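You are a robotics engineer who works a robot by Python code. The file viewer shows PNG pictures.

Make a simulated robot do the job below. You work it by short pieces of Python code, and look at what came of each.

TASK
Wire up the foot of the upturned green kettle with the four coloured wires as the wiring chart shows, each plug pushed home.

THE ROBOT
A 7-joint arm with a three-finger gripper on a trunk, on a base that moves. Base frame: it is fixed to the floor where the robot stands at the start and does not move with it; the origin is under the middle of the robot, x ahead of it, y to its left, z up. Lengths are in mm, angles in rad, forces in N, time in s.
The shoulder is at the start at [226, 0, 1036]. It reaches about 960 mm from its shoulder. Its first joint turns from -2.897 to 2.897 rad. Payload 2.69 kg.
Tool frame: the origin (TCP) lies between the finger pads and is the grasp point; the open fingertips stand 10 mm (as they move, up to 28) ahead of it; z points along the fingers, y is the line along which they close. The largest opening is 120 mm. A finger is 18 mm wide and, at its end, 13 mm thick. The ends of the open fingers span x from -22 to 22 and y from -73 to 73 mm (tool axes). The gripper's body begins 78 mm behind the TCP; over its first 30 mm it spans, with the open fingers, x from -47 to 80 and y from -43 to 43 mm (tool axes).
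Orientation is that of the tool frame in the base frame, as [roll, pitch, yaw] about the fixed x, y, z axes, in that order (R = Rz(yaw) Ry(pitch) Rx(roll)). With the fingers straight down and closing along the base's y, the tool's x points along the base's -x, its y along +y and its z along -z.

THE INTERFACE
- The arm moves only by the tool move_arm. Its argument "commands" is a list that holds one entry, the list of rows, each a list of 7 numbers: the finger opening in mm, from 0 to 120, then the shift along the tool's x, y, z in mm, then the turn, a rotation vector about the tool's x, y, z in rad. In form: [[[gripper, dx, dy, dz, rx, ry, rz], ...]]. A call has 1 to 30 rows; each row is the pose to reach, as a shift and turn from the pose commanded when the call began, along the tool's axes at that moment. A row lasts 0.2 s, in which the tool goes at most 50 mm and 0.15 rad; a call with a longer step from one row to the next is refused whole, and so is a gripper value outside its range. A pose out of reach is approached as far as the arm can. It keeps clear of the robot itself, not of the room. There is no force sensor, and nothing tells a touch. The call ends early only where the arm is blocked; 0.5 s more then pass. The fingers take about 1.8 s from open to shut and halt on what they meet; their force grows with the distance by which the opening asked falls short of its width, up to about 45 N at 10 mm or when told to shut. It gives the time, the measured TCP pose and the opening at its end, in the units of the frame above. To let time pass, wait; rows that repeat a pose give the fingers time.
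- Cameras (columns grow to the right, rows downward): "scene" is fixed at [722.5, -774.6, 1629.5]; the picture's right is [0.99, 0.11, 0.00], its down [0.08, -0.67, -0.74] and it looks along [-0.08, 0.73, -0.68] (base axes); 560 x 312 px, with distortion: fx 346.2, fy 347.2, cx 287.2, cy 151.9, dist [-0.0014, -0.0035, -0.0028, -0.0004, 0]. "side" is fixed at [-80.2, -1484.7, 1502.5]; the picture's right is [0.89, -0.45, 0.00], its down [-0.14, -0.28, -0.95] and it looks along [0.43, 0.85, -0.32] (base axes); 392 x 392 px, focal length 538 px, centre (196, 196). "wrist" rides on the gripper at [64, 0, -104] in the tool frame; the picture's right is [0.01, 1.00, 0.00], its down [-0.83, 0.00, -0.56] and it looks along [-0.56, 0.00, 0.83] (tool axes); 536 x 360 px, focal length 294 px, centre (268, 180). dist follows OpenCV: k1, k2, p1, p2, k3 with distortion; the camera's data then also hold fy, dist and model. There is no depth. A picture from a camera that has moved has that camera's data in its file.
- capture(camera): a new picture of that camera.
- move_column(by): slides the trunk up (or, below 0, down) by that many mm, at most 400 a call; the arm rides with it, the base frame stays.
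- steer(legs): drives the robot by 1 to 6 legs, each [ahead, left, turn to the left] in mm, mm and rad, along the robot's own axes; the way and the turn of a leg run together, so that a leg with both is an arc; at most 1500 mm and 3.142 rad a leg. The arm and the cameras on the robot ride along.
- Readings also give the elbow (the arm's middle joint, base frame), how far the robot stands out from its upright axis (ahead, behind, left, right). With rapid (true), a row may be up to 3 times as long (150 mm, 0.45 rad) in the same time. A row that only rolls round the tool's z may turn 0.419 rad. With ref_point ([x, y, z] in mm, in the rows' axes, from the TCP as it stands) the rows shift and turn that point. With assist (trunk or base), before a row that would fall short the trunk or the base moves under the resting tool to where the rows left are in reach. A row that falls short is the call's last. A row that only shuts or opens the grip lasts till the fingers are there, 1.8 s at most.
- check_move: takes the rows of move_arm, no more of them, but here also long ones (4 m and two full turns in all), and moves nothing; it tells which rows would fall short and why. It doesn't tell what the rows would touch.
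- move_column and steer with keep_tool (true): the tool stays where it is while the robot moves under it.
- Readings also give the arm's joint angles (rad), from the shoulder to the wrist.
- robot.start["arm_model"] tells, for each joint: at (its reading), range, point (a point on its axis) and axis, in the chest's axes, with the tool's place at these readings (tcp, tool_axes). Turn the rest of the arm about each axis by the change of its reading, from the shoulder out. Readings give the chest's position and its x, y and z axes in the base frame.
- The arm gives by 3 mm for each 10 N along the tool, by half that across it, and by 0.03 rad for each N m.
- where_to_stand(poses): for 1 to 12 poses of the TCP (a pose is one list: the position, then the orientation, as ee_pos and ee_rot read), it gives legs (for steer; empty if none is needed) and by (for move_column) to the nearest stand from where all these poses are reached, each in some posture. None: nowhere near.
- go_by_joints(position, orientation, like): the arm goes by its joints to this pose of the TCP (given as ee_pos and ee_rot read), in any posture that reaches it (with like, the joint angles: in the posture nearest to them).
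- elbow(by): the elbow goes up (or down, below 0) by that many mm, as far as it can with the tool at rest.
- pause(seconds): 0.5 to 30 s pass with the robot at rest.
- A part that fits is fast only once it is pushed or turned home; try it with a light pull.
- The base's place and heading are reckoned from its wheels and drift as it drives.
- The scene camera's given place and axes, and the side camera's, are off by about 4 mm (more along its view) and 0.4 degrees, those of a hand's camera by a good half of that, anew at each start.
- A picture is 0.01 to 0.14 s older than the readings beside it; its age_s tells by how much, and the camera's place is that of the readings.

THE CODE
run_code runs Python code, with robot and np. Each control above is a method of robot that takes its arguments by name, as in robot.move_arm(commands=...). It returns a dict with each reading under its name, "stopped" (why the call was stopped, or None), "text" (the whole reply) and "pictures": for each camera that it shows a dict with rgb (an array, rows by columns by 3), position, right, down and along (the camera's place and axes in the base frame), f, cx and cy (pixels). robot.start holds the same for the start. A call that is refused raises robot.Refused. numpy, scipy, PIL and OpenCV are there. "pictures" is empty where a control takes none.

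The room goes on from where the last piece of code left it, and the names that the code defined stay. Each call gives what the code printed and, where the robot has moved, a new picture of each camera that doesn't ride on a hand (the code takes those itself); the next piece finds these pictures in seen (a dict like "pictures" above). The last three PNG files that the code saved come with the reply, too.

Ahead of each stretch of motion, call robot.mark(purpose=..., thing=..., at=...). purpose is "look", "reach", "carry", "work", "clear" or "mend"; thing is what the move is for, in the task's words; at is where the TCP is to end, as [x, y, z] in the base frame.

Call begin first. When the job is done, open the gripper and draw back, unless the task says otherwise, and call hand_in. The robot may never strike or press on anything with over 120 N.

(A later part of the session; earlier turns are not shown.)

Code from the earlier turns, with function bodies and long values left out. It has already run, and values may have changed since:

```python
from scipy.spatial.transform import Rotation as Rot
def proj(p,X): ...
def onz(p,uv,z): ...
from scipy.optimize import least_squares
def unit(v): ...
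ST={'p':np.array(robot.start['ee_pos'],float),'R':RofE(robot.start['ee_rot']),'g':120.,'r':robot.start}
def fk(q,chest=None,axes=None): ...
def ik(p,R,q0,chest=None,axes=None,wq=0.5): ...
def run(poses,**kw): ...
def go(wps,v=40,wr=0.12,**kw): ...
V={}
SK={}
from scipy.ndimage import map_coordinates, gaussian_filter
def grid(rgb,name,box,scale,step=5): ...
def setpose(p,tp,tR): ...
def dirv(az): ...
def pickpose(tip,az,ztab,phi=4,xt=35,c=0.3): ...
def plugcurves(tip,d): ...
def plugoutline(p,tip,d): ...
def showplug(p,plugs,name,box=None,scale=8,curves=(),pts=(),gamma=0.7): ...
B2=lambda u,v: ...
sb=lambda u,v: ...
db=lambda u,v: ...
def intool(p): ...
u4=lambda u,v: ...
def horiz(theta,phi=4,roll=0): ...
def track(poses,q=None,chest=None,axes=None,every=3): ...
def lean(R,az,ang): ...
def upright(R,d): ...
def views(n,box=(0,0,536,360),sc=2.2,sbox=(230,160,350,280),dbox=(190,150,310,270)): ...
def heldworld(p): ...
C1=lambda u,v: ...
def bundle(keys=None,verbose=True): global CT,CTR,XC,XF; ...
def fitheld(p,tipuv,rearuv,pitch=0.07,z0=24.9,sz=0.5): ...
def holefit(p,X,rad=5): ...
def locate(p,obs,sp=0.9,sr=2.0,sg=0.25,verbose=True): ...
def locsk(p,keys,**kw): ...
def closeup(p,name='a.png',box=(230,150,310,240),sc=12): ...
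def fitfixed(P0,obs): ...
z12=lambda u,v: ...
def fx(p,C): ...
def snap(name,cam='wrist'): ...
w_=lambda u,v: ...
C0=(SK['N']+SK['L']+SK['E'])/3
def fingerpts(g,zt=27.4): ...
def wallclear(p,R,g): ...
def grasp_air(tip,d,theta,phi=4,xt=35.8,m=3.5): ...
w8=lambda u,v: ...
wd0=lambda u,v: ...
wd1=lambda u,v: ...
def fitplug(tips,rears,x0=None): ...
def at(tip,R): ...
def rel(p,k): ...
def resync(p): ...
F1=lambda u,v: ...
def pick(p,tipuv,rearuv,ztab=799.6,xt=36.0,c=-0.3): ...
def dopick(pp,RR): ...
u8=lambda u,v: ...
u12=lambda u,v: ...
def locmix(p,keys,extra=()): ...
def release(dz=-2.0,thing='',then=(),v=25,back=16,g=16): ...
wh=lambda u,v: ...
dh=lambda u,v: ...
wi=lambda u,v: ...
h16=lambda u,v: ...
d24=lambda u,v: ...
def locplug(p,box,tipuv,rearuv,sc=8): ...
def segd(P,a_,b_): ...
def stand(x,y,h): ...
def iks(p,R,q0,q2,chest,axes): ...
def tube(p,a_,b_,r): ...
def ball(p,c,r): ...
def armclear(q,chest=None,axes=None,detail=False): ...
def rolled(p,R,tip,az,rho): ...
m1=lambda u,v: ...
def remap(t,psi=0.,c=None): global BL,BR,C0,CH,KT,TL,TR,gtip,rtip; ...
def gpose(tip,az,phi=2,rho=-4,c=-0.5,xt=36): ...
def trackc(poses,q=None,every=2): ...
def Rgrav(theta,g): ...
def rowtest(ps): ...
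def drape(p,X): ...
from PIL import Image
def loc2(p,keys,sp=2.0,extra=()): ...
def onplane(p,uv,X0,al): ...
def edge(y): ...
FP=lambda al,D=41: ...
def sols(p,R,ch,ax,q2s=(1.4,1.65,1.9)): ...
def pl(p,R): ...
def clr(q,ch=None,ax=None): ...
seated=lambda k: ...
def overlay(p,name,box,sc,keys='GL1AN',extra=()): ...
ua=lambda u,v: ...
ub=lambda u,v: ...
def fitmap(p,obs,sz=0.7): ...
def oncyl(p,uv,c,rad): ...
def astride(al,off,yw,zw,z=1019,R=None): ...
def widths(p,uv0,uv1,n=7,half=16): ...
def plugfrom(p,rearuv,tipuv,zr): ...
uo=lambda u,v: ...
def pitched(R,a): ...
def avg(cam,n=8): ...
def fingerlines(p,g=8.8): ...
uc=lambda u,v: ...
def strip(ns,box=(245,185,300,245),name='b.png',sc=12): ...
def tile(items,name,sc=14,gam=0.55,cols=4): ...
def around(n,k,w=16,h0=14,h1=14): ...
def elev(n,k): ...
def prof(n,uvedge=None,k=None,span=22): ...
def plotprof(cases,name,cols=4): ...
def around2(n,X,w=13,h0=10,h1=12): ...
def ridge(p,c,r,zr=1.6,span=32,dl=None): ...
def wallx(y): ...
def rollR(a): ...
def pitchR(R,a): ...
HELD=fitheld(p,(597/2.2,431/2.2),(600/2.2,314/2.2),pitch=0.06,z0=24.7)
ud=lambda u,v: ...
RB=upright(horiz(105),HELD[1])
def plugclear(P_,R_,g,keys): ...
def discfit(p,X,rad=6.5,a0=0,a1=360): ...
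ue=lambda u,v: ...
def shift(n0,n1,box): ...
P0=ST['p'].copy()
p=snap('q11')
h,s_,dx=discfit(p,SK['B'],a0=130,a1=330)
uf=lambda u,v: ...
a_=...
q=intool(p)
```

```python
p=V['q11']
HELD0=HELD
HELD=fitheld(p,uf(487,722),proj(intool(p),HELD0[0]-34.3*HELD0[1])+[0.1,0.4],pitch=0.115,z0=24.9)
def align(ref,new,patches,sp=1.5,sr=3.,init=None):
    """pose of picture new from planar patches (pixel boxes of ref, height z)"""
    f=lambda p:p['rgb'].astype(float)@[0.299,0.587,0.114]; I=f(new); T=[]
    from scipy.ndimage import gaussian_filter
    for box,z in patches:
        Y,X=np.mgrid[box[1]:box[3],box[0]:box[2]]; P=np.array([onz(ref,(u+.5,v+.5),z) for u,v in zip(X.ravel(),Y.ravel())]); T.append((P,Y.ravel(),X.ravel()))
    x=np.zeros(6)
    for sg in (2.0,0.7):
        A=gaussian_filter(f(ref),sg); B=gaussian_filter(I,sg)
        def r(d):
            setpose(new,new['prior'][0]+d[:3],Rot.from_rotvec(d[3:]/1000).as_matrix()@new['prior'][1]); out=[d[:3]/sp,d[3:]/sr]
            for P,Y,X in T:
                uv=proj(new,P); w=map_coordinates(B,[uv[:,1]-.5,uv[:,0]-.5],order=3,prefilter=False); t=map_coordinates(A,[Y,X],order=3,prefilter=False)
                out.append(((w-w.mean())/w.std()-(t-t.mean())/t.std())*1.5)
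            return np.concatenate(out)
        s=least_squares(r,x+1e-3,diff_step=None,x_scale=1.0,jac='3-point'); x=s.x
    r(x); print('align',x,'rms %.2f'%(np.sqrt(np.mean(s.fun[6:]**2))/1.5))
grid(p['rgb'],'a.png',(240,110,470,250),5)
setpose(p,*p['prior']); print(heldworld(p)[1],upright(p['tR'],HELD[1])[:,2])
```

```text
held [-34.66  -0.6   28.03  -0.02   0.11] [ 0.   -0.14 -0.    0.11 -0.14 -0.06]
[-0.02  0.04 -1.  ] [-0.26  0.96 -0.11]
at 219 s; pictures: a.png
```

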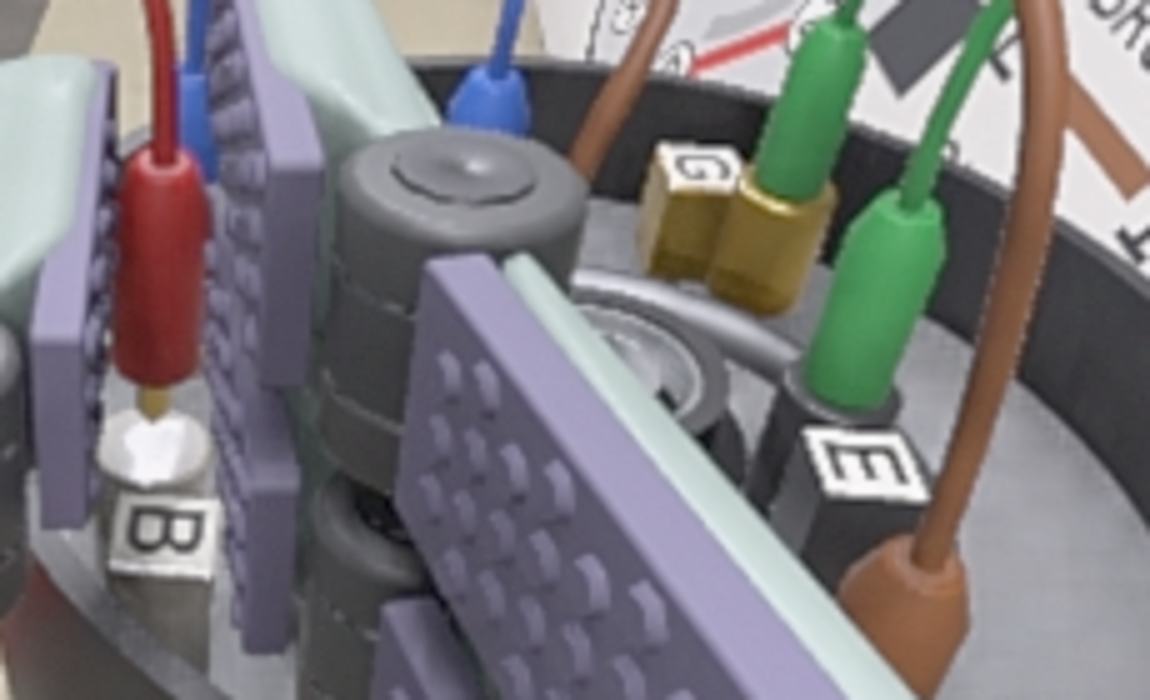

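```python
ref=V['q11']; setpose(ref,*ref['prior'])
h,s_,dx=discfit(ref,SK['B'],a0=130,a1=330)
locate(ref,[(SK['B'],h),(SK['G'],np.array([240+787/5,110+186/5])),(SK['E'],np.array([240+845/5,110+392/5]))],sp=1.2,sr=3,sg=0.4); rel(ref,'B')
PB=[((263,209,281,224),999.5),((371,138,388,149),999.5),((402,195,424,211),999.5)]
for n in ('q6','q7','q8','q9','q10'):
    align(ref,V[n],PB); print(n,heldworld(V[n])[0]-SK['B'],heldworld(V[n])[1],'off',V[n]['tp']-V[n]['cmd'][0] if isinstance(V[n]['cmd'],tuple) else V[n]['tp']-V[n]['cmd'])
```

```text
pose shift [-0.07 -1.02  0.34 -0.48 -1.34 -1.05] resid [-0.24  0.19  0.33  0.38 -0.04 -0.5 ]

tip-socket [ 0.1  -0.56  3.36] offset [-0.69 -1.02  0.19]
align [ 0.11 -0.83  1.51 -1.01 -1.3  -1.66] rms 0.15
q6 [-0.1   0.67  2.05] [-0.02  0.04 -1.  ] off [-0.52 -0.94 -0.15]
align [ 0.29 -0.71  1.16 -1.52 -1.2  -0.18] rms 0.18
q7 [-0.54  0.3  -2.62] [-0.02  0.04 -1.  ] off [-1.1  -0.65  1.09]
align [ 2.33  2.87 -2.89 13.55  8.72 12.06] rms 0.43
q8 [  1.33   5.33 -12.49] [-0.03  0.06 -1.  ] off [1.16 3.78 2.21]
align [-0.24 -0.63  0.66  0.19 -0.93  0.01] rms 0.31
q9 [-0.4   0.44 -8.76] [-0.02  0.03 -1.  ] off [-1.02 -0.07 -2.06]
align [-0.26 -0.85  1.32 -0.07 -1.55 -1.41] rms 0.25
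q10 [-0.24  0.17 -6.89] [-0.02  0.03 -1.  ] off [-0.82 -0.24 -1.34]
at 219 s; pictures: none, as the robot has not moved
```

```python
tipc=ST['p']+ST['R']@HELD[0]; dR=Rot.from_matrix(upright(ref['tR'],HELD[1])@ref['tR'].T); print(dR.as_rotvec())
R1=Rot.from_rotvec(dR.as_rotvec()*0.92).as_matrix()@ST['R']
t1=tipc+[-0.4,0.75,-0.9]
robot.mark(purpose='mend',thing='red plug, stand it upright over socket B',at=[float(x) for x in at(t1,R1)[0]])
go([at(t1,R1)],v=3,wr=0.02)
p=snap('q12'); align(ref,p,PB); e=rel(p,'B'); print(heldworld(p)[1]); closeup(p,box=(230,135,310,225))
```

```text
[-0.03 -0.02 -0.  ]
t 219.8 pos [ 664.7 -361.3 1038.4] err [ 0.87 -0.5  -0.9 ] roterr(mrad) [0.47 1.9  1.26] g 9.4 stopped None
  q [1.079, 1.497, -1.436, 1.635, -0.213, 1.304, -1.414] elbow [404.9, -744.6, 1017.1] chest [100.1, -443.4, 1037.5]
align [-0.27 -1.64  0.83 -0.4  -2.05 -0.07] rms 0.18

tip-socket [0.4  0.14 1.79] offset [ 0.13 -1.15 -0.56]
[-0.    0.01 -1.  ]
at 220 s; pictures: scene, side, a.png
```

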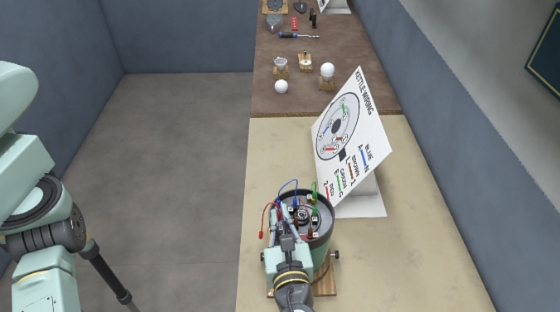

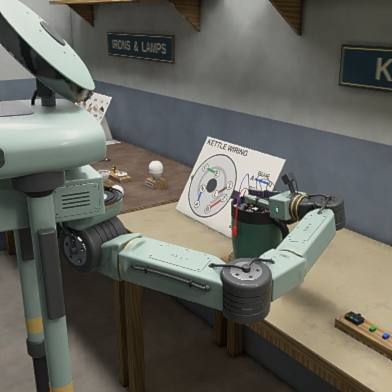

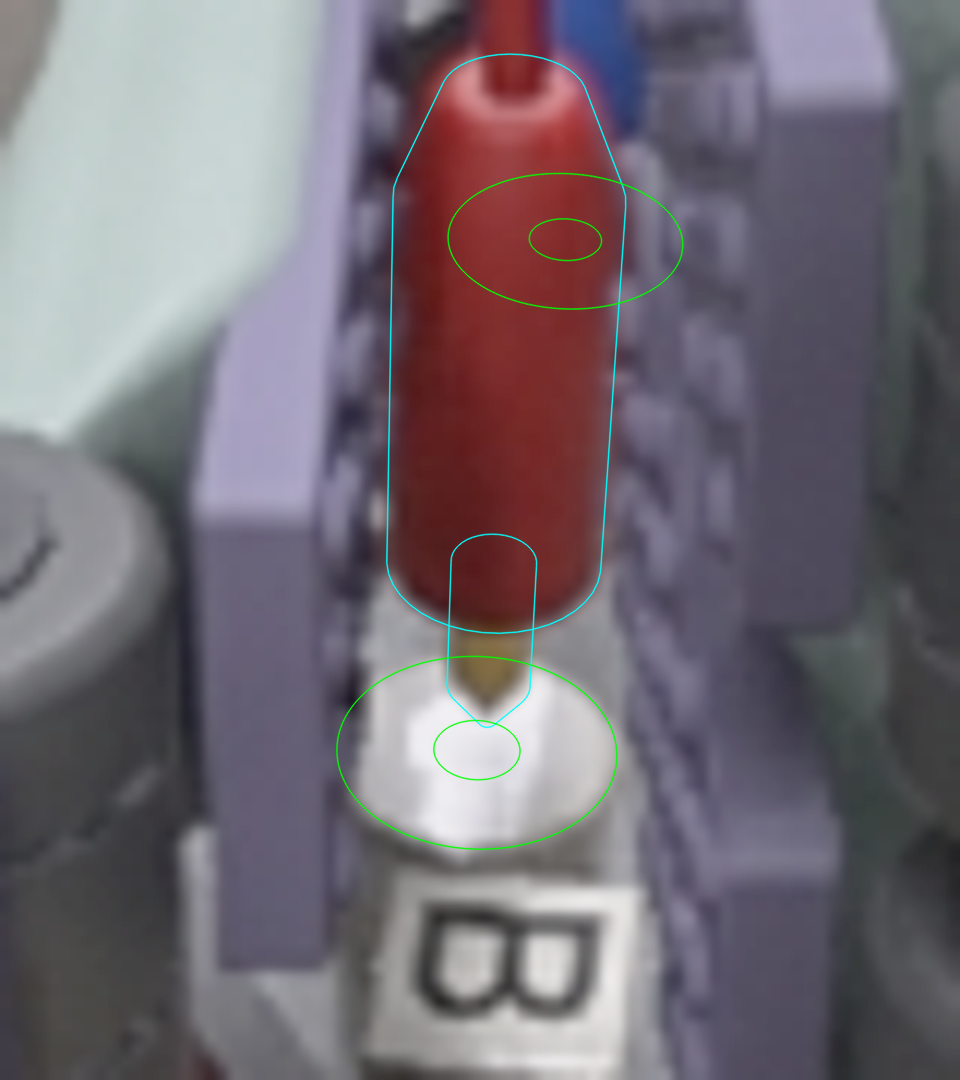

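```python
P0=ST['p'].copy(); dl=np.array([-0.6,0.1,0])
robot.mark(purpose='work',thing='red plug into socket B',at=[float(x) for x in P0+dl+[0,0,-7]])
run([(P0+dl+[0,0,-z],ST['R'],3) for z in (0.8,2.4,4.6,7.0)])
p=snap('q13'); align(ref,p,PB); e=rel(p,'B'); print(heldworld(p)[1]); closeup(p,box=(230,135,310,225))
print('rear',shift('q12','q13',(268,140,278,147)),'shoulder',shift('q12','q13',(264,182,279,188)))
```

```text
t 220.9 pos [ 662.5 -361.6 1033.9] err [-0.73 -0.9   1.6 ] roterr(mrad) [ 5.1  -0.81 -0.5 ] g 9.4 stopped None
  q [1.086, 1.487, -1.44, 1.642, -0.22, 1.299, -1.422] elbow [399.9, -747.3, 1010.7] chest [100.2, -443.4, 1037.5]
align [ 0.44 -0.96  0.92 -0.66 -2.97 -2.41] rms 0.21

tip-socket [-0.29  0.17 -2.75] offset [-0.2  -1.42  1.82]
[-0.    0.01 -1.  ]
rear [-0.02 -0.02] shoulder [-0.12 -0.15]
at 221 s; pictures: scene, side, a.png
```

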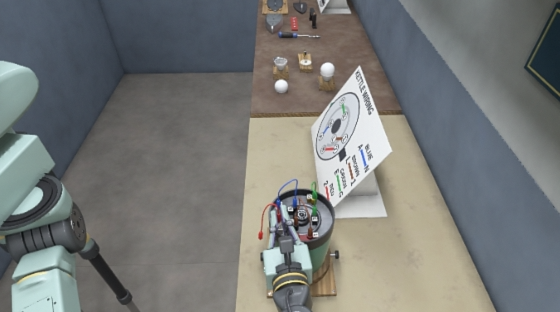

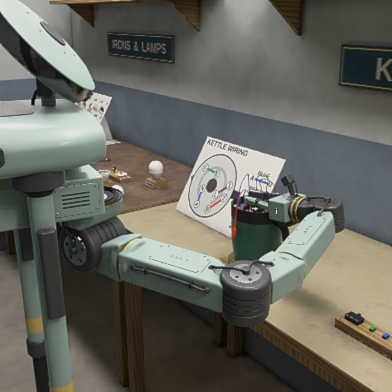

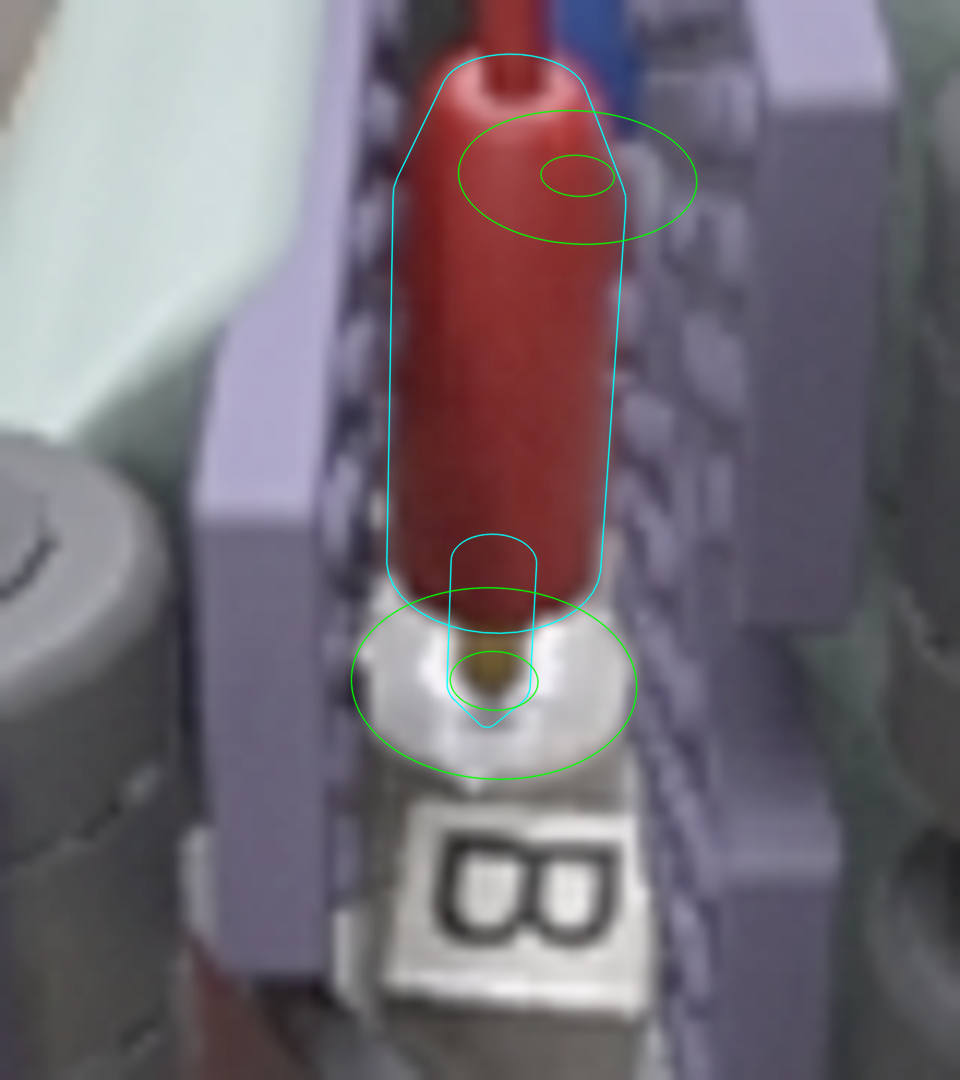

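```python
P0=ST['p'].copy()
robot.mark(purpose='work',thing='red plug into socket B',at=[float(x) for x in P0+[0,0,-5.3]])
go([(P0+[0.1,0,-11.6],None,None)],v=2.5)
PB2=[((265,209,279,223),999.5)]+PB[1:]
p=snap('q14'); p['prior']=(p['prior'][0]+[0,-0.7,0.7],p['prior'][1]); align(ref,p,PB2); e=rel(p,'B'); print(heldworld(p)[1])
strip(['q8','q14'],box=(252,135,292,220),sc=11)
print('label',shift('q8','q14',(265,194,280,206)),'rear',shift('q8','q14',(268,140,278,147)))
```

```text
t 222.4 pos [ 663.3 -361.8 1026.5] err [-0.03 -1.1   5.8 ] roterr(mrad) [16.5  -0.9  -4.23] g 8.9 stopped None
  q [1.087, 1.468, -1.447, 1.644, -0.229, 1.297, -1.433] elbow [399.9, -743.1, 1006.6] chest [100.3, -443.4, 1037.1]
align [-0.05 -0.12 -0.25 -0.92 -0.72 -0.33] rms 0.27

tip-socket [-0.35  0.37 -9.44] offset [-0.3  -1.61  6.46]
[-0.    0.02 -1.  ]
label [0.07 0.41] rear [0.1  0.04]
at 222 s; pictures: scene, side, b.png
```

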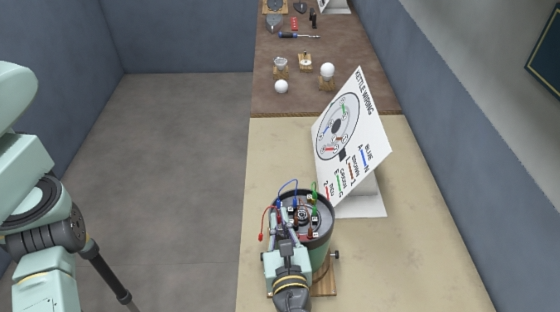

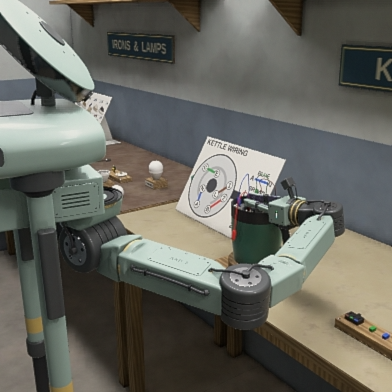

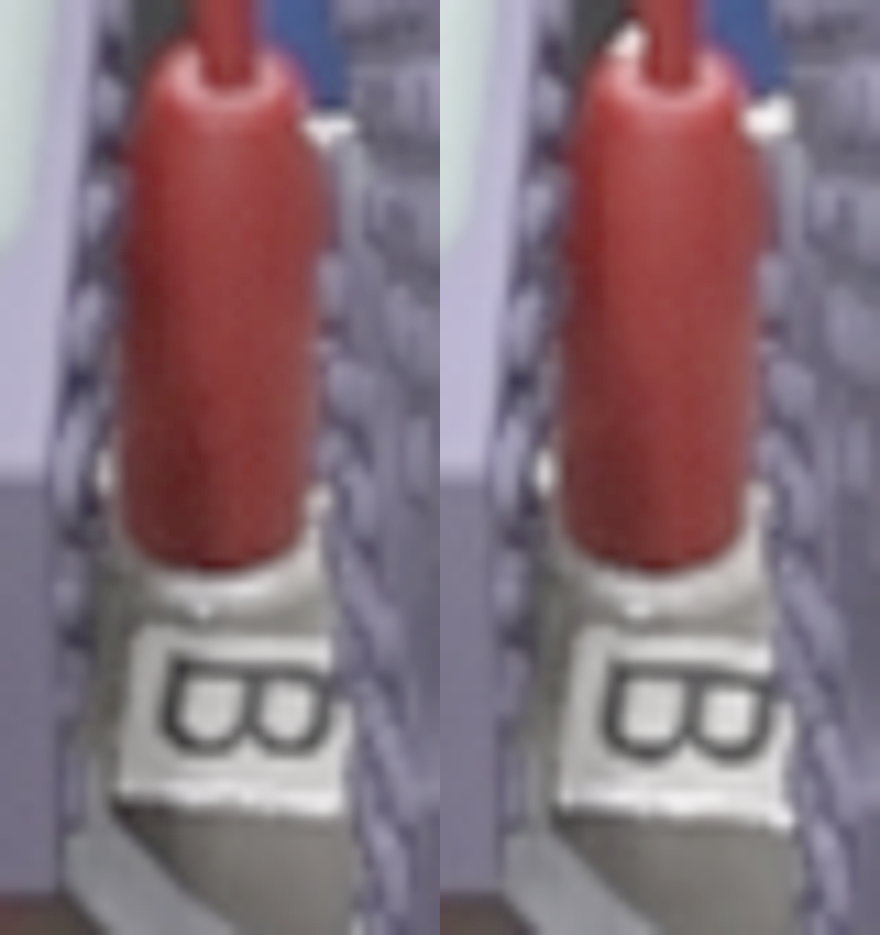

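```python
P0=ST['p'].copy()
robot.mark(purpose='work',thing='red plug into socket B',at=[float(x) for x in P0+[0,0,5.5]])
run([(P0+[0,0,-1.0],ST['R'],3),(P0+[0,0,-2.0],ST['R'],3)])
p=snap('q15'); p['prior']=(p['prior'][0]+[0,-0.7,0.7],p['prior'][1]); align(ref,p,PB2); e=rel(p,'B'); print(heldworld(p)[1])
strip(['q14','q15','g5'],box=(252,135,292,220),sc=11)
print('label',shift('q14','q15',(265,194,280,206)),'rear',shift('q14','q15',(268,140,278,147)))
```

```text
t 223.3 pos [ 663.1 -361.6 1026.2] err [-0.23 -0.9   7.5 ] roterr(mrad) [22.4  -1.03 -5.09] g 8.9 stopped None
  q [1.089, 1.47, -1.459, 1.644, -0.218, 1.292, -1.447] elbow [399.9, -747.0, 1006.0] chest [99.1, -443.7, 1038.4]
align [ 0.28  0.27 -0.42 -0.92 -0.92 -1.  ] rms 0.27

tip-socket [-0.47  0.82 -9.67] offset [-0.52 -1.39  8.1 ]
[-0.    0.03 -1.  ]
label [0.15 0.11] rear [-0.  -0.4]
at 223 s; pictures: scene, side, b.png
```

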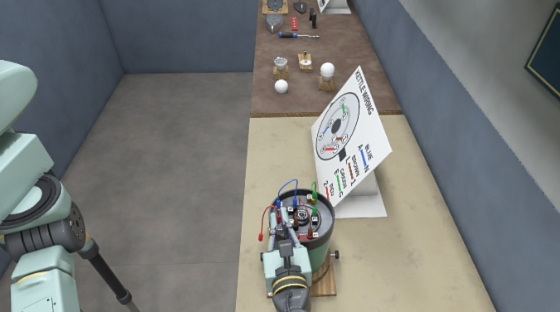

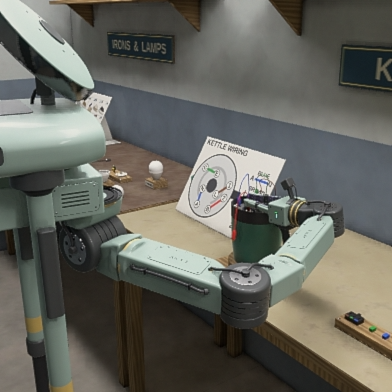

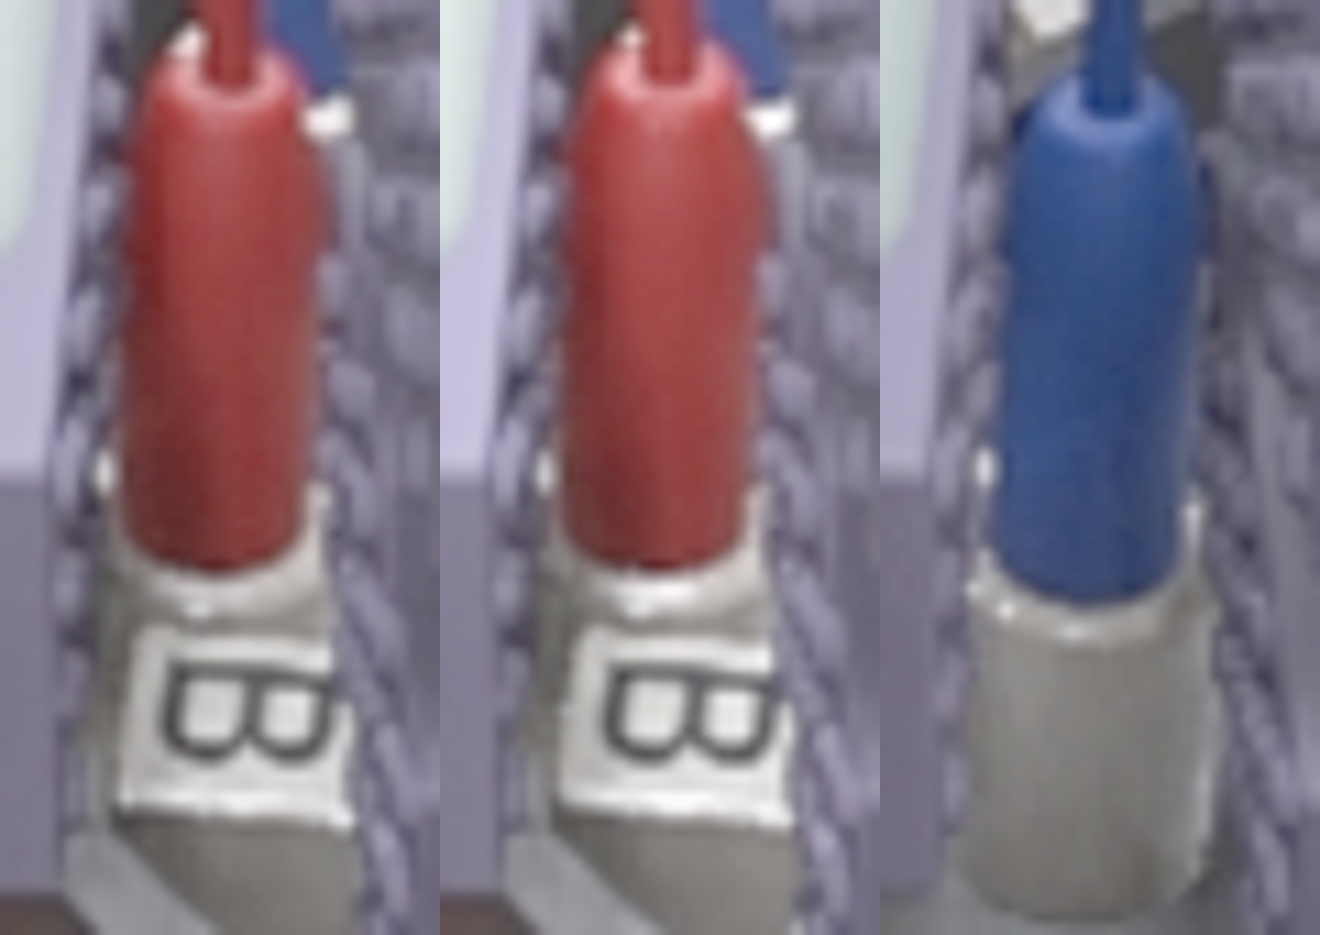

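```python
c9=V['q9']['cmd']; print(type(c9),c9 if not isinstance(c9,tuple) else c9[0])
cz9=(c9[0] if isinstance(c9,tuple) else c9)[2]+(RB@HELD[0])[2]; czn=(ST['p']+ST['R']@HELD[0])[2]; print('commanded tip z then/now',cz9,czn)
P0=ST['p'].copy()
robot.mark(purpose='work',thing='red plug in socket B, light pull',at=[float(x) for x in P0+[0,0,8]])
go([(P0+[0,0,cz9-czn-0.1],None,None)],v=3)
p=snap('q16'); p['prior']=(p['prior'][0]+[0,-0.7,0.7],p['prior'][1]); align(ref,p,PB2); e=rel(p,'B'); print(heldworld(p)[1])
strip(['q14','q15','q16'],box=(252,135,292,220),sc=11)
print('label',shift('q14','q16',(265,194,280,206)),'rear',shift('q14','q16',(268,140,278,147)))
```

```text
<class 'tuple'> [ 664.94 -362.53 1029.51]
commanded tip z then/now 992.9305722028897 981.2305722028898
t 224.7 pos [ 664.  -360.  1029.2] err [ 0.67  0.7  -1.1 ] roterr(mrad) [-4.71 -1.21  1.29] g 8.9 stopped None
  q [1.087, 1.489, -1.452, 1.648, -0.227, 1.295, -1.429] elbow [396.7, -742.4, 1014.4] chest [101.8, -443.1, 1039.2]
align [-0.14 -0.76 -0.2   0.18 -1.17 -1.23] rms 0.27

tip-socket [-0.52  0.63 -8.15] offset [-0.46 -0.58 -1.36]
[-0. -0. -1.]
label [0.01 2.96] rear [-0.06 -0.42]
at 225 s; pictures: scene, side, b.png
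```

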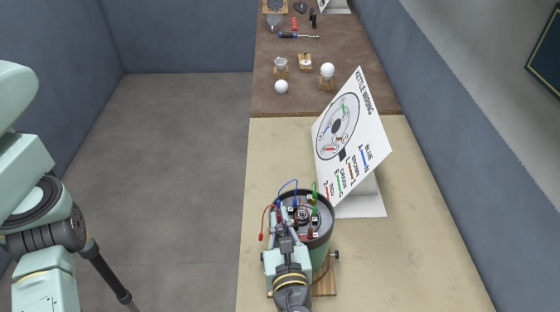

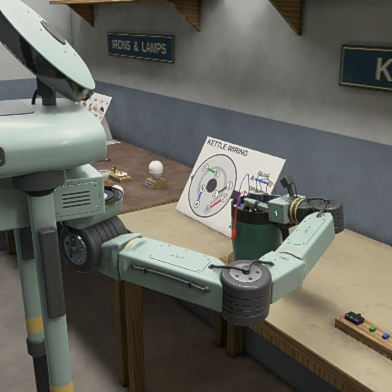

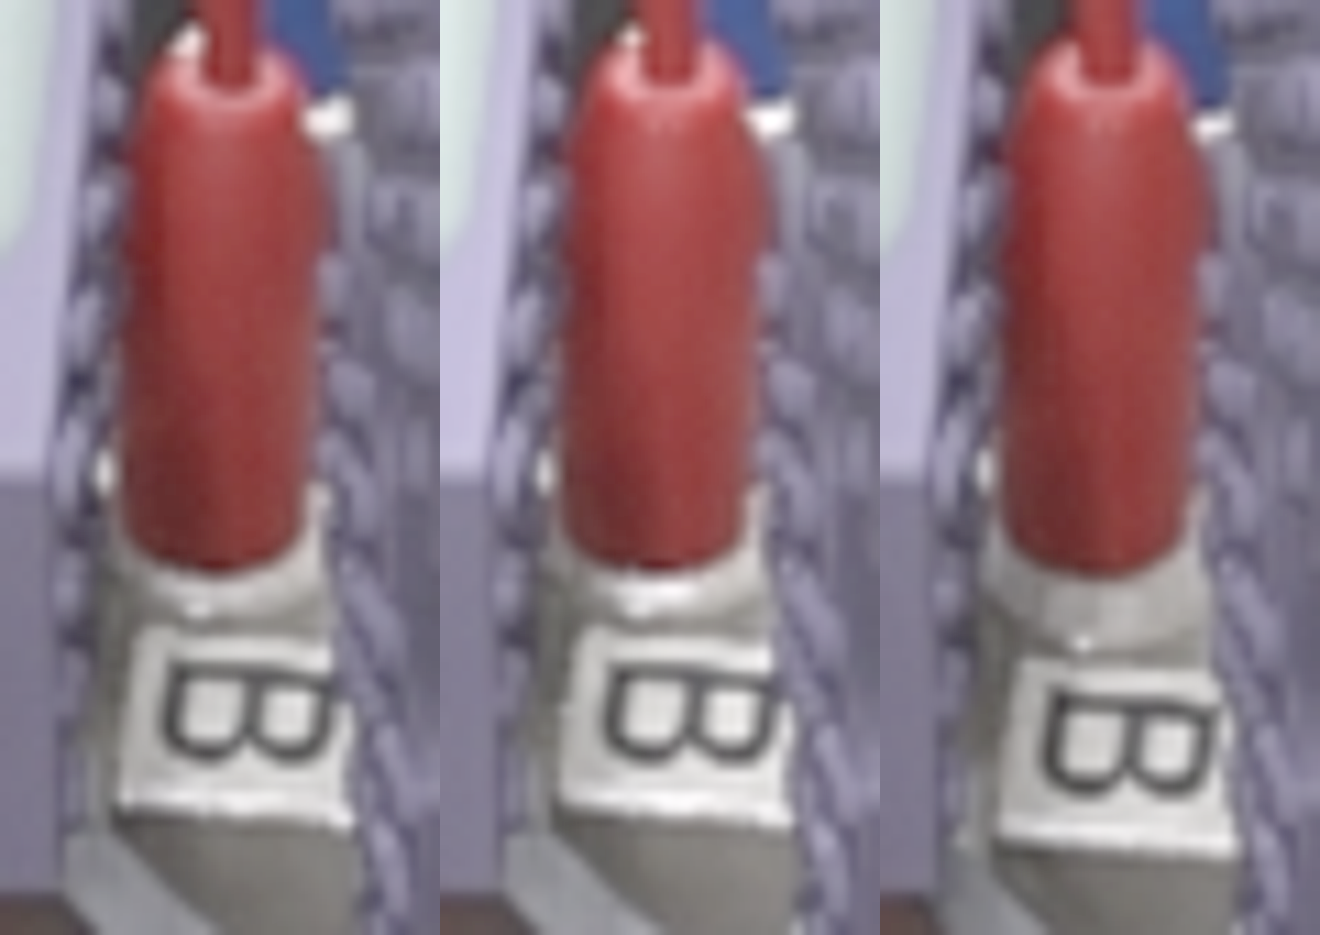

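```python
P0=ST['p'].copy()
robot.mark(purpose='mend',thing='red plug, lift clear of socket B and press again',at=[float(x) for x in P0+[0,0,9]])
go([(P0+[0,0,15],None,None),(P0+[0,0,9.2],None,None)],v=4)
p=snap('q17'); p['prior']=(p['prior'][0]+[0,-0.7,0.7],p['prior'][1]); align(ref,p,PB); e=rel(p,'B'); print(heldworld(p)[1]); closeup(p,box=(230,135,310,225))
print('rear',shift('q12','q17',(268,140,278,147)),'shoulder',shift('q12','q17',(264,182,279,188)),'pin',shift('q12','q17',(266,187,276,193)))
```

```text
t 226.6 pos [ 662.7 -360.  1039.6] err [-0.63  0.7   0.1 ] roterr(mrad) [4.06 3.66 2.25] g 8.9 stopped None
  q [1.082, 1.494, -1.435, 1.641, -0.216, 1.3, -1.412] elbow [400.2, -744.5, 1016.2] chest [100.5, -443.4, 1039.1]
align [ 0.07  0.03 -0.5  -1.28 -1.96 -2.01] rms 0.23

tip-socket [-1.    0.98  3.05] offset [-0.78 -0.46  0.47]
[-0.    0.01 -1.  ]
rear [-0.11 -0.59] shoulder [0.17 0.2 ] pin [0.37 1.28]
at 227 s; pictures: scene, side, a.png
```

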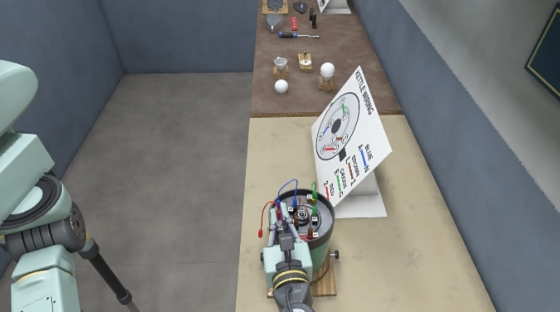

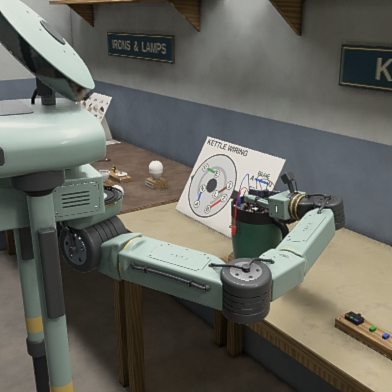

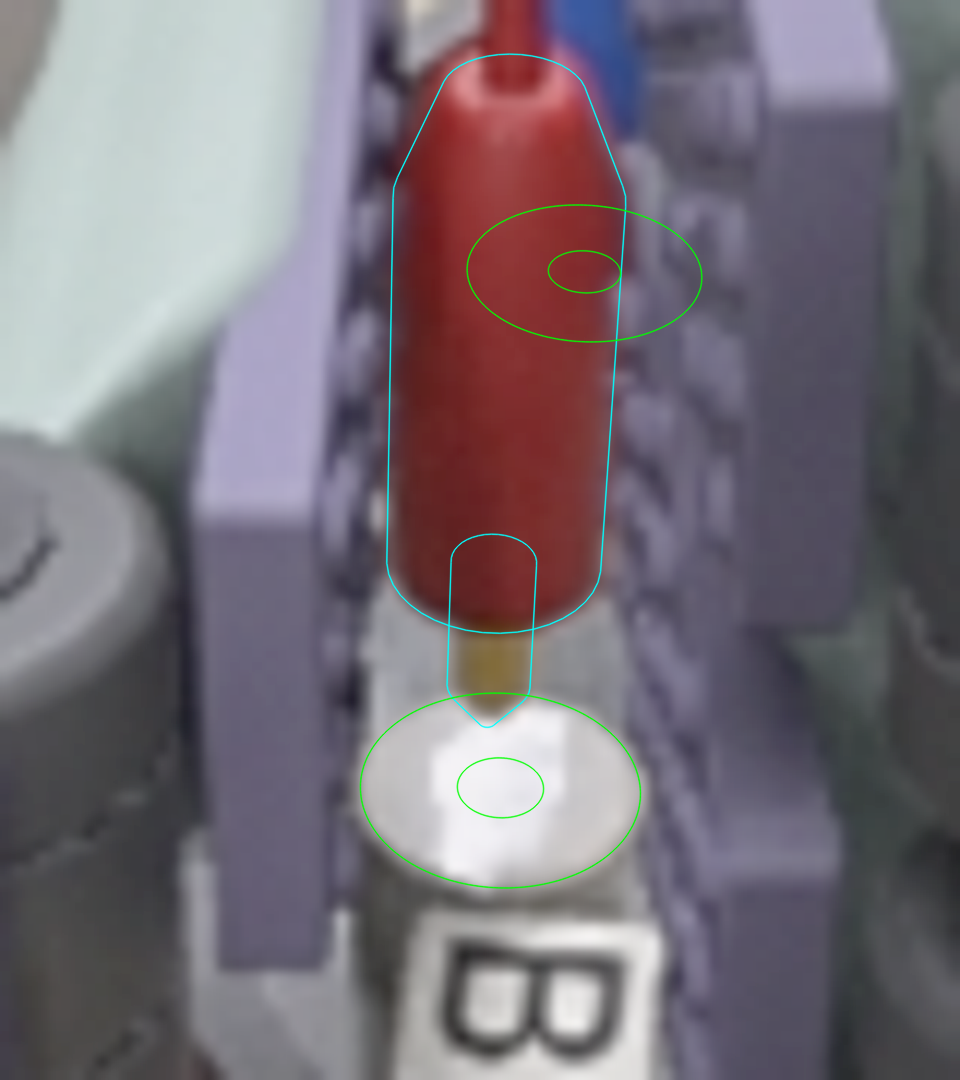

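```python
HELD=(np.array([-34.7,-0.4,27.5]),unit([-1,-0.013,0.085]))
e=rel(p,'B'); print(heldworld(p)[1])
tipc=ST['p']+ST['R']@HELD[0]; R1=pitched(ST['R'],-0.015)
t1=tipc+[-0.35-e[0],0.3-e[1],0]
robot.mark(purpose='work',thing='red plug into socket B',at=[float(x) for x in at(t1-[0,0,e[2]+9.6],R1)[0]])
go([at(t1-[0,0,1.5],R1),at(t1-[0,0,e[2]+9.6+5.5],R1)],v=2.2)
def look(n,base=None):
    p=snap(n); p['prior']=(p['prior'][0]+[0,-0.7,0.5],p['prior'][1]); align(ref,p,PB2); e=rel(p,'B')
    if base: print('label',shift(base,n,(265,194,280,206)),'rear',shift(base,n,(268,140,278,147)),'shoulder',shift(base,n,(265,181,278,187)))
    return p
p=look('q18','q14'); strip(['q14','q18'],box=(252,135,292,220),sc=11)
```

```text
tip-socket [-0.67  0.52  3.07] offset [-0.78 -0.46  0.47]
[ 0.01 -0.02 -1.  ]
t 228.9 pos [ 662.7 -361.8 1025.9] err [-1.1  -0.35  4.93] roterr(mrad) [12.61 -1.04 -1.5 ] g 8.9 stopped None
  q [1.084, 1.456, -1.447, 1.641, -0.229, 1.3, -1.436] elbow [398.8, -744.3, 1000.7] chest [100.0, -443.5, 1039.2]
align [ 0.71  0.6   0.16 -0.64 -0.23  0.64] rms 0.28

tip-socket [-0.15  0.3  -9.57] offset [-0.69 -0.83  5.78]
label [-0.02 -0.03] rear [-0.02 -0.43] shoulder [-0.07  0.07]
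at 229 s; pictures: scene, side, b.png
```

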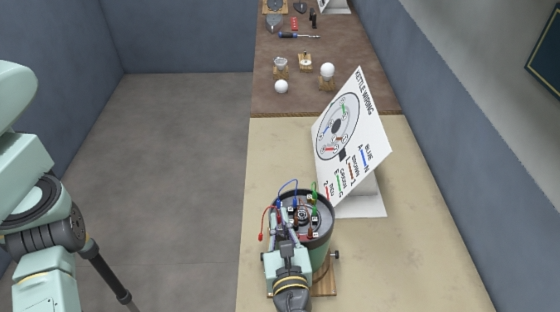

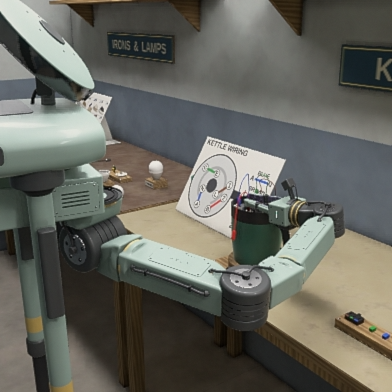

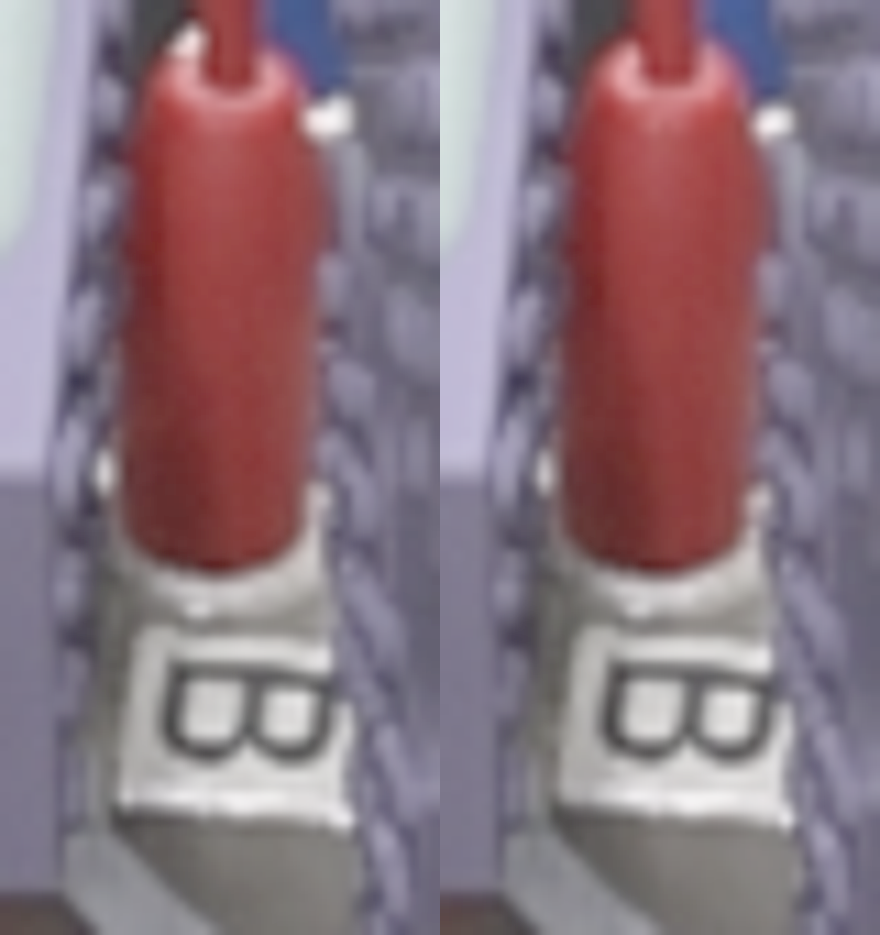

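```python
P0=ST['p'].copy()
robot.mark(purpose='work',thing='red plug in socket B, light pull',at=[float(x) for x in P0+[0,0,6.2]])
go([(P0+[0,0,6.6],None,None)],v=2.5)
p=look('q19','q18'); names=['q18','q19']
for i in range(3):
    off=(p['tp']-ST['p'])[2]; sl_=shift('q18',names[-1],(265,194,280,206))[1]
    if off<-1.7 or sl_>0.9: break
    run([(ST['p']+[0,0,0.7],ST['R'],3)]); n='q%d'%(20+i); p=look(n,'q18'); names.append(n)
strip(names,box=(257,170,287,215),sc=9)
```

```text
t 230.0 pos [ 662.9 -361.6 1026.1] err [-0.9  -0.15 -1.47] roterr(mrad) [5.49 1.37 2.25] g 8.9 stopped None
  q [1.086, 1.48, -1.456, 1.639, -0.208, 1.3, -1.44] elbow [401.9, -742.9, 1006.3] chest [100.1, -444.2, 1033.7]
align [ 0.42 -0.33  0.47 -0.52 -0.51 -1.15] rms 0.24

tip-socket [-0.15  0.24 -9.59] offset [-0.57 -0.62 -0.68]
label [-0.1   0.11] rear [0.01 0.01] shoulder [ 0.03 -0.02]
t 230.3 pos [ 662.9 -361.4 1026.2] err [-0.9   0.05 -2.07] roterr(mrad) [-0.72  0.33  1.16] g 8.9 stopped None
  q [1.086, 1.484, -1.456, 1.639, -0.209, 1.3, -1.438] elbow [399.4, -744.4, 1007.5] chest [100.2, -444.2, 1034.0]
align [ 0.31  0.15  0.17  0.48 -0.41 -0.17] rms 0.24

tip-socket [-0.14  0.21 -9.6 ] offset [-0.56 -0.5  -1.3 ]
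label [-0.13  0.17] rear [-0.05  0.04] shoulder [-0.1   0.01]
t 230.6 pos [ 662.8 -361.4 1026.4] err [-1.    0.05 -2.57] roterr(mrad) [-1.87  0.4  -2.87] g 8.9 stopped None
  q [1.086, 1.485, -1.456, 1.641, -0.211, 1.3, -1.436] elbow [399.7, -744.3, 1006.1] chest [100.4, -444.1, 1033.9]
align [ 0.03 -0.05  0.41 -0.42  0.77  1.94] rms 0.24

tip-socket [-0.14  0.16 -9.54] offset [-0.55 -0.45 -1.88]
label [-0.13  0.29] rear [-0.04  0.06] shoulder [ 0.01 -0.  ]
at 231 s; pictures: scene, side, b.png
```

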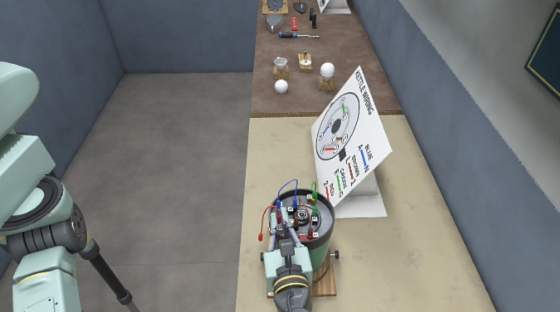

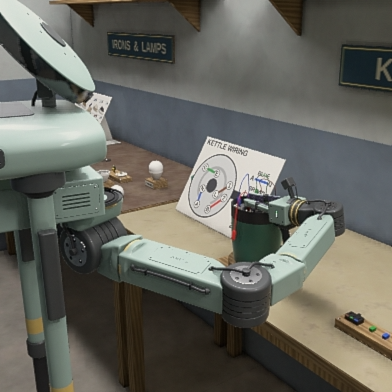

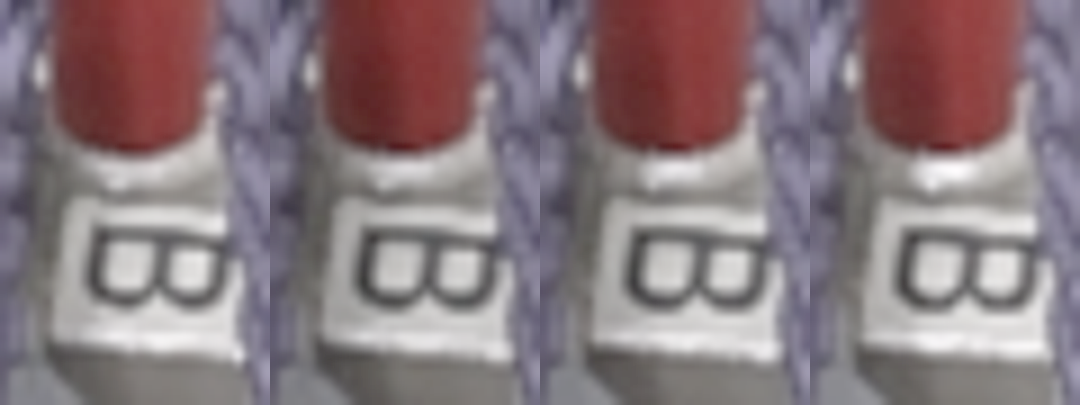

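```python
s=avg('scene',4); d_=avg('side',4); V['r0s']=s; V['r0d']=d_
tip,d=fitplug([(s,(240+241/12,180+745/12)),(d_,(215+256/14,180+858/14))],[(s,(240+252/12,180+645/12)),(d_,(215+280/14,180+692/14))])
rr=tip-34.3*d; v=rr-SK['B']; print('rear',rr,'off',np.linalg.norm(v[:2]),np.degrees(np.arctan2(v[1],v[0])),'r',np.linalg.norm((rr-C0)[:2]),np.degrees(np.arctan2(*(rr-C0)[1::-1])))
showplug(s,[(tip,d),seated('B'),seated('A')],'a.png',(240,180,310,260),12); showplug(d_,[(tip,d),seated('A')],'c.png',(215,180,275,250),14)
q=np.array(ST['r']['joint angles'])
for t_ in (80,70,60,50,40):
    P_,R_=grasp_air(tip,d,t_,phi=4,xt=36.4,m=3.3); q,e=ik(P_,R_,q); print(t_,round(wallclear(P_,R_,16)[0],1),np.round(q,2).tolist(),round(e,1),np.round(fk(q)[2][3]))
```

```text
fit [ 611.6  -340.62  917.51   -0.12   -0.01   -0.99] [-0.07 -0.09  0.11  0.04  0.04  0.04 -0.06 -0.01]
rear [ 615.66 -340.3   951.56] off 41.774654746828375 -177.82578913511145 r 94.61460965350092 -161.72661293919188
80 -3.8 [1.47, 1.46, -1.66, 2.15, -0.28, 0.72, -1.37] 0.0 [ 273. -796.  990.]
70 -2.2 [1.55, 1.5, -1.69, 2.29, -0.3, 0.48, -1.33] 0.0 [ 243. -802. 1006.]
60 0.1 [1.61, 1.57, -1.72, 2.43, -0.31, 0.22, -1.31] 0.0 [ 223. -805. 1028.]
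50 3.0 [1.62, 1.65, -1.75, 2.57, -0.29, -0.07, -1.3] 0.0 [ 217. -804. 1056.]
40 6.3 [1.41, 2.16, -1.98, 2.57, -1.07, -0.59, -0.27] 33.2 [ 283. -740. 1224.]
at 231 s; pictures: a.png, c.png
```

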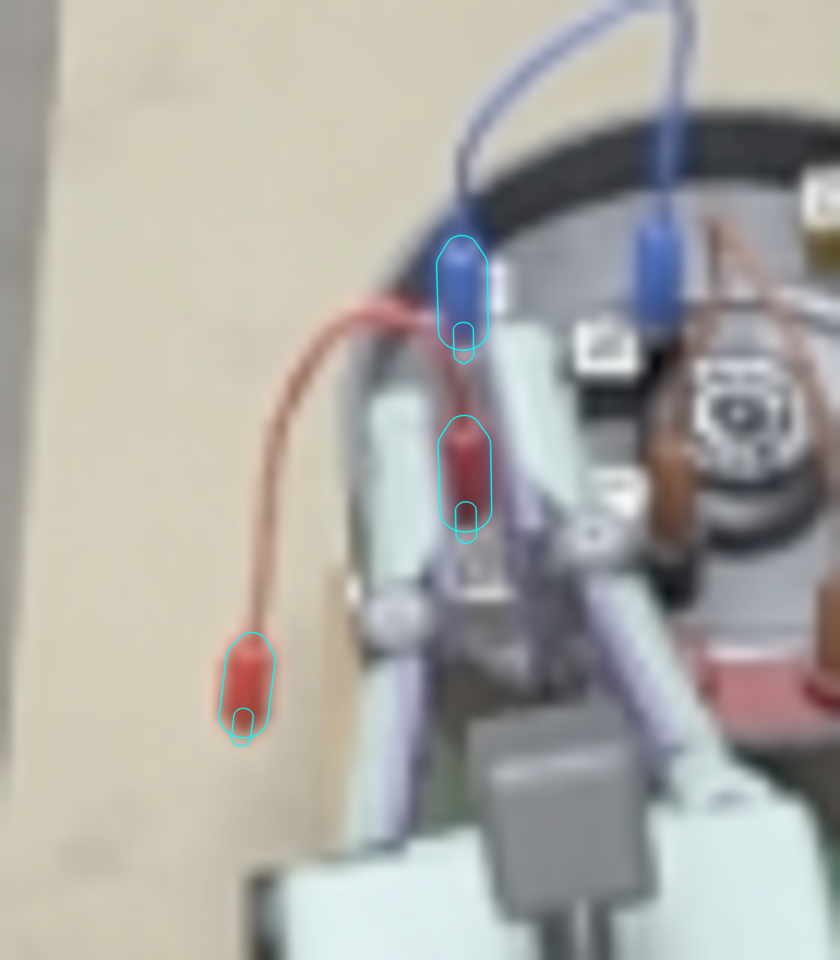

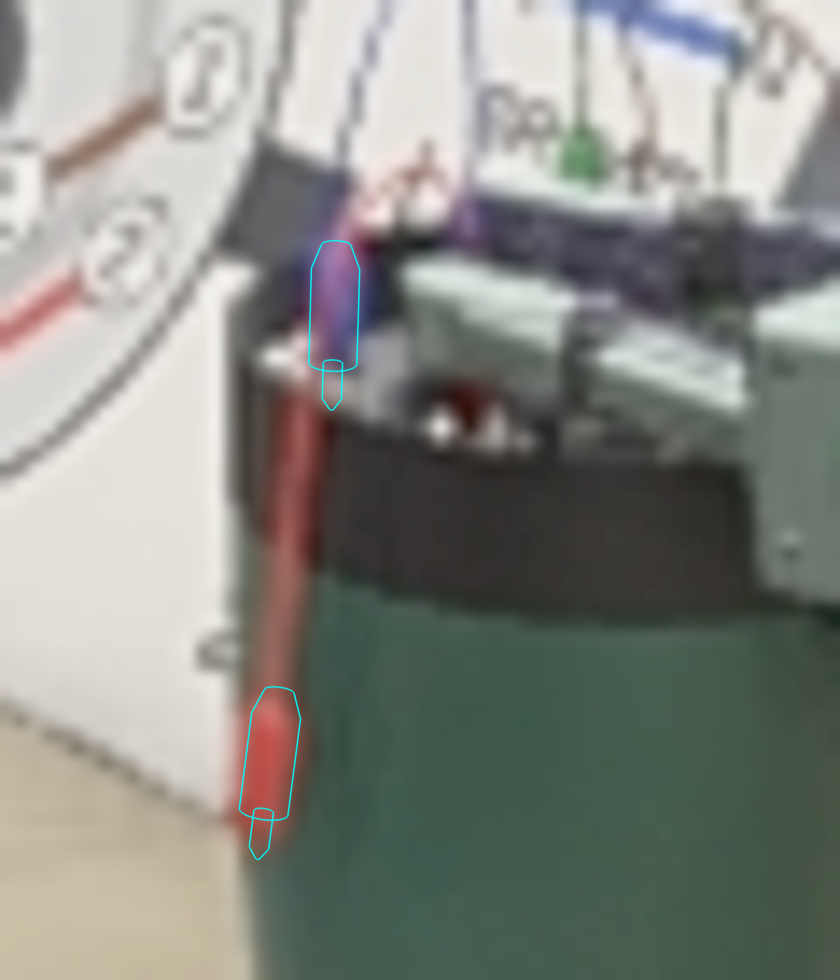

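```python
def grasp_level(tip,d,theta,phi=6,xt=35.8,m=3.6,dy=0):
    """as grasp_air, but the hand is not rolled to the plug's sideways lean"""
    y=dirv(theta-90); c=np.array(tip)-28*np.array(d); d2=unit(d-y*(d@y)); P_,R_=grasp_air(c+28*d2,d2,theta,phi,xt,m); return P_+R_[:,1]*dy,R_
TH=66; PG,RG=grasp_level(tip,d,TH,dy=-2); print(PG,RG[:,2],wallclear(PG,RG,16))
z_=ST['R'][:,2]; P0=ST['p'].copy(); zh=unit(np.r_[z_[:2],0])
pre1=PG-RG[:,2]*48+[0,0,32]
ps=release(-1.6,'red plug in socket B',[(P0-zh*42+[-8,0,6],horiz(98,5),20),(P0-zh*58+[-45,0,-2],horiz(82,7),20),(pre1,RG,20)],v=20,back=14)
q=np.array(ST['r']['joint angles'])
for i,(P_,R_,g) in enumerate(ps):
    q,e=ik(P_,R_,q); X=P_+fingerpts(g)@R_.T; rr_=np.linalg.norm((X-C0)[:,:2],axis=1); m_=(rr_>68)&(rr_<78)
    print(i,np.round(P_),np.round(q,2).tolist(),'rmin %.0f'%rr_.min(),'over rim %.1f'%((X[m_,2].min()-C0[2]-3.4) if m_.any() else 99),'wire %.0f'%np.linalg.norm((X-[618,-340,0])[:,:2],axis=1).min(),clr(q)[1:4:2])
rowtest(ps)
```

```text
[ 604.05 -359.86  956.84] [ 0.4   0.9  -0.16] (np.float64(0.936470286833611), array([22. , 21. , 27.4]))
0 [ 664. -361. 1027.] [1.08, 1.49, -1.45, 1.64, -0.21, 1.3, -1.44] rmin 40 over rim 3.4 wire 24 [24.  7.]
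1 [ 664. -361. 1027.] [1.08, 1.49, -1.45, 1.64, -0.21, 1.3, -1.44] rmin 34 over rim 4.4 wire 18 [24.  7.]
2 [ 665. -367. 1029.] [1.09, 1.49, -1.45, 1.62, -0.21, 1.32, -1.44] rmin 36 over rim 5.4 wire 20 [28.  6.]
3 [ 667. -380. 1032.] [1.11, 1.49, -1.44, 1.62, -0.2, 1.32, -1.43] rmin 44 over rim 6.8 wire 28 [40.  6.]
4 [ 667. -398. 1034.] [1.18, 1.49, -1.45, 1.67, -0.2, 1.27, -1.41] rmin 59 over rim 7.3 wire 40 [59.  6.]
5 [ 657. -407. 1033.] [1.28, 1.5, -1.45, 1.77, -0.22, 1.16, -1.38] rmin 71 over rim 5.1 wire 42 [73.  7.]
6 [ 644. -413. 1029.] [1.38, 1.5, -1.46, 1.9, -0.24, 1.03, -1.36] rmin 82 over rim 99.0 wire 43 [87. 14.]
7 [ 631. -417. 1025.] [1.48, 1.51, -1.48, 2.01, -0.26, 0.91, -1.33] rmin 93 over rim 99.0 wire 45 [98. 23.]
8 [ 616. -412. 1016.] [1.56, 1.52, -1.5, 2.13, -0.28, 0.79, -1.31] rmin 98 over rim 99.0 wire 42 [100.  29.]
9 [ 601. -408. 1007.] [1.64, 1.54, -1.53, 2.25, -0.31, 0.66, -1.3] rmin 105 over rim 99.0 wire 42 [106.  34.]
10 [ 590. -405. 1000.] [1.7, 1.56, -1.56, 2.33, -0.33, 0.57, -1.28] rmin 111 over rim 99.0 wire 41 [111.  40.]
11 [ 585. -403.  997.] [1.72, 1.57, -1.57, 2.37, -0.33, 0.53, -1.28] rmin 114 over rim 99.0 wire 41 [114.  42.]
every row is in reach
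at 231 s; pictures: scene, side
```

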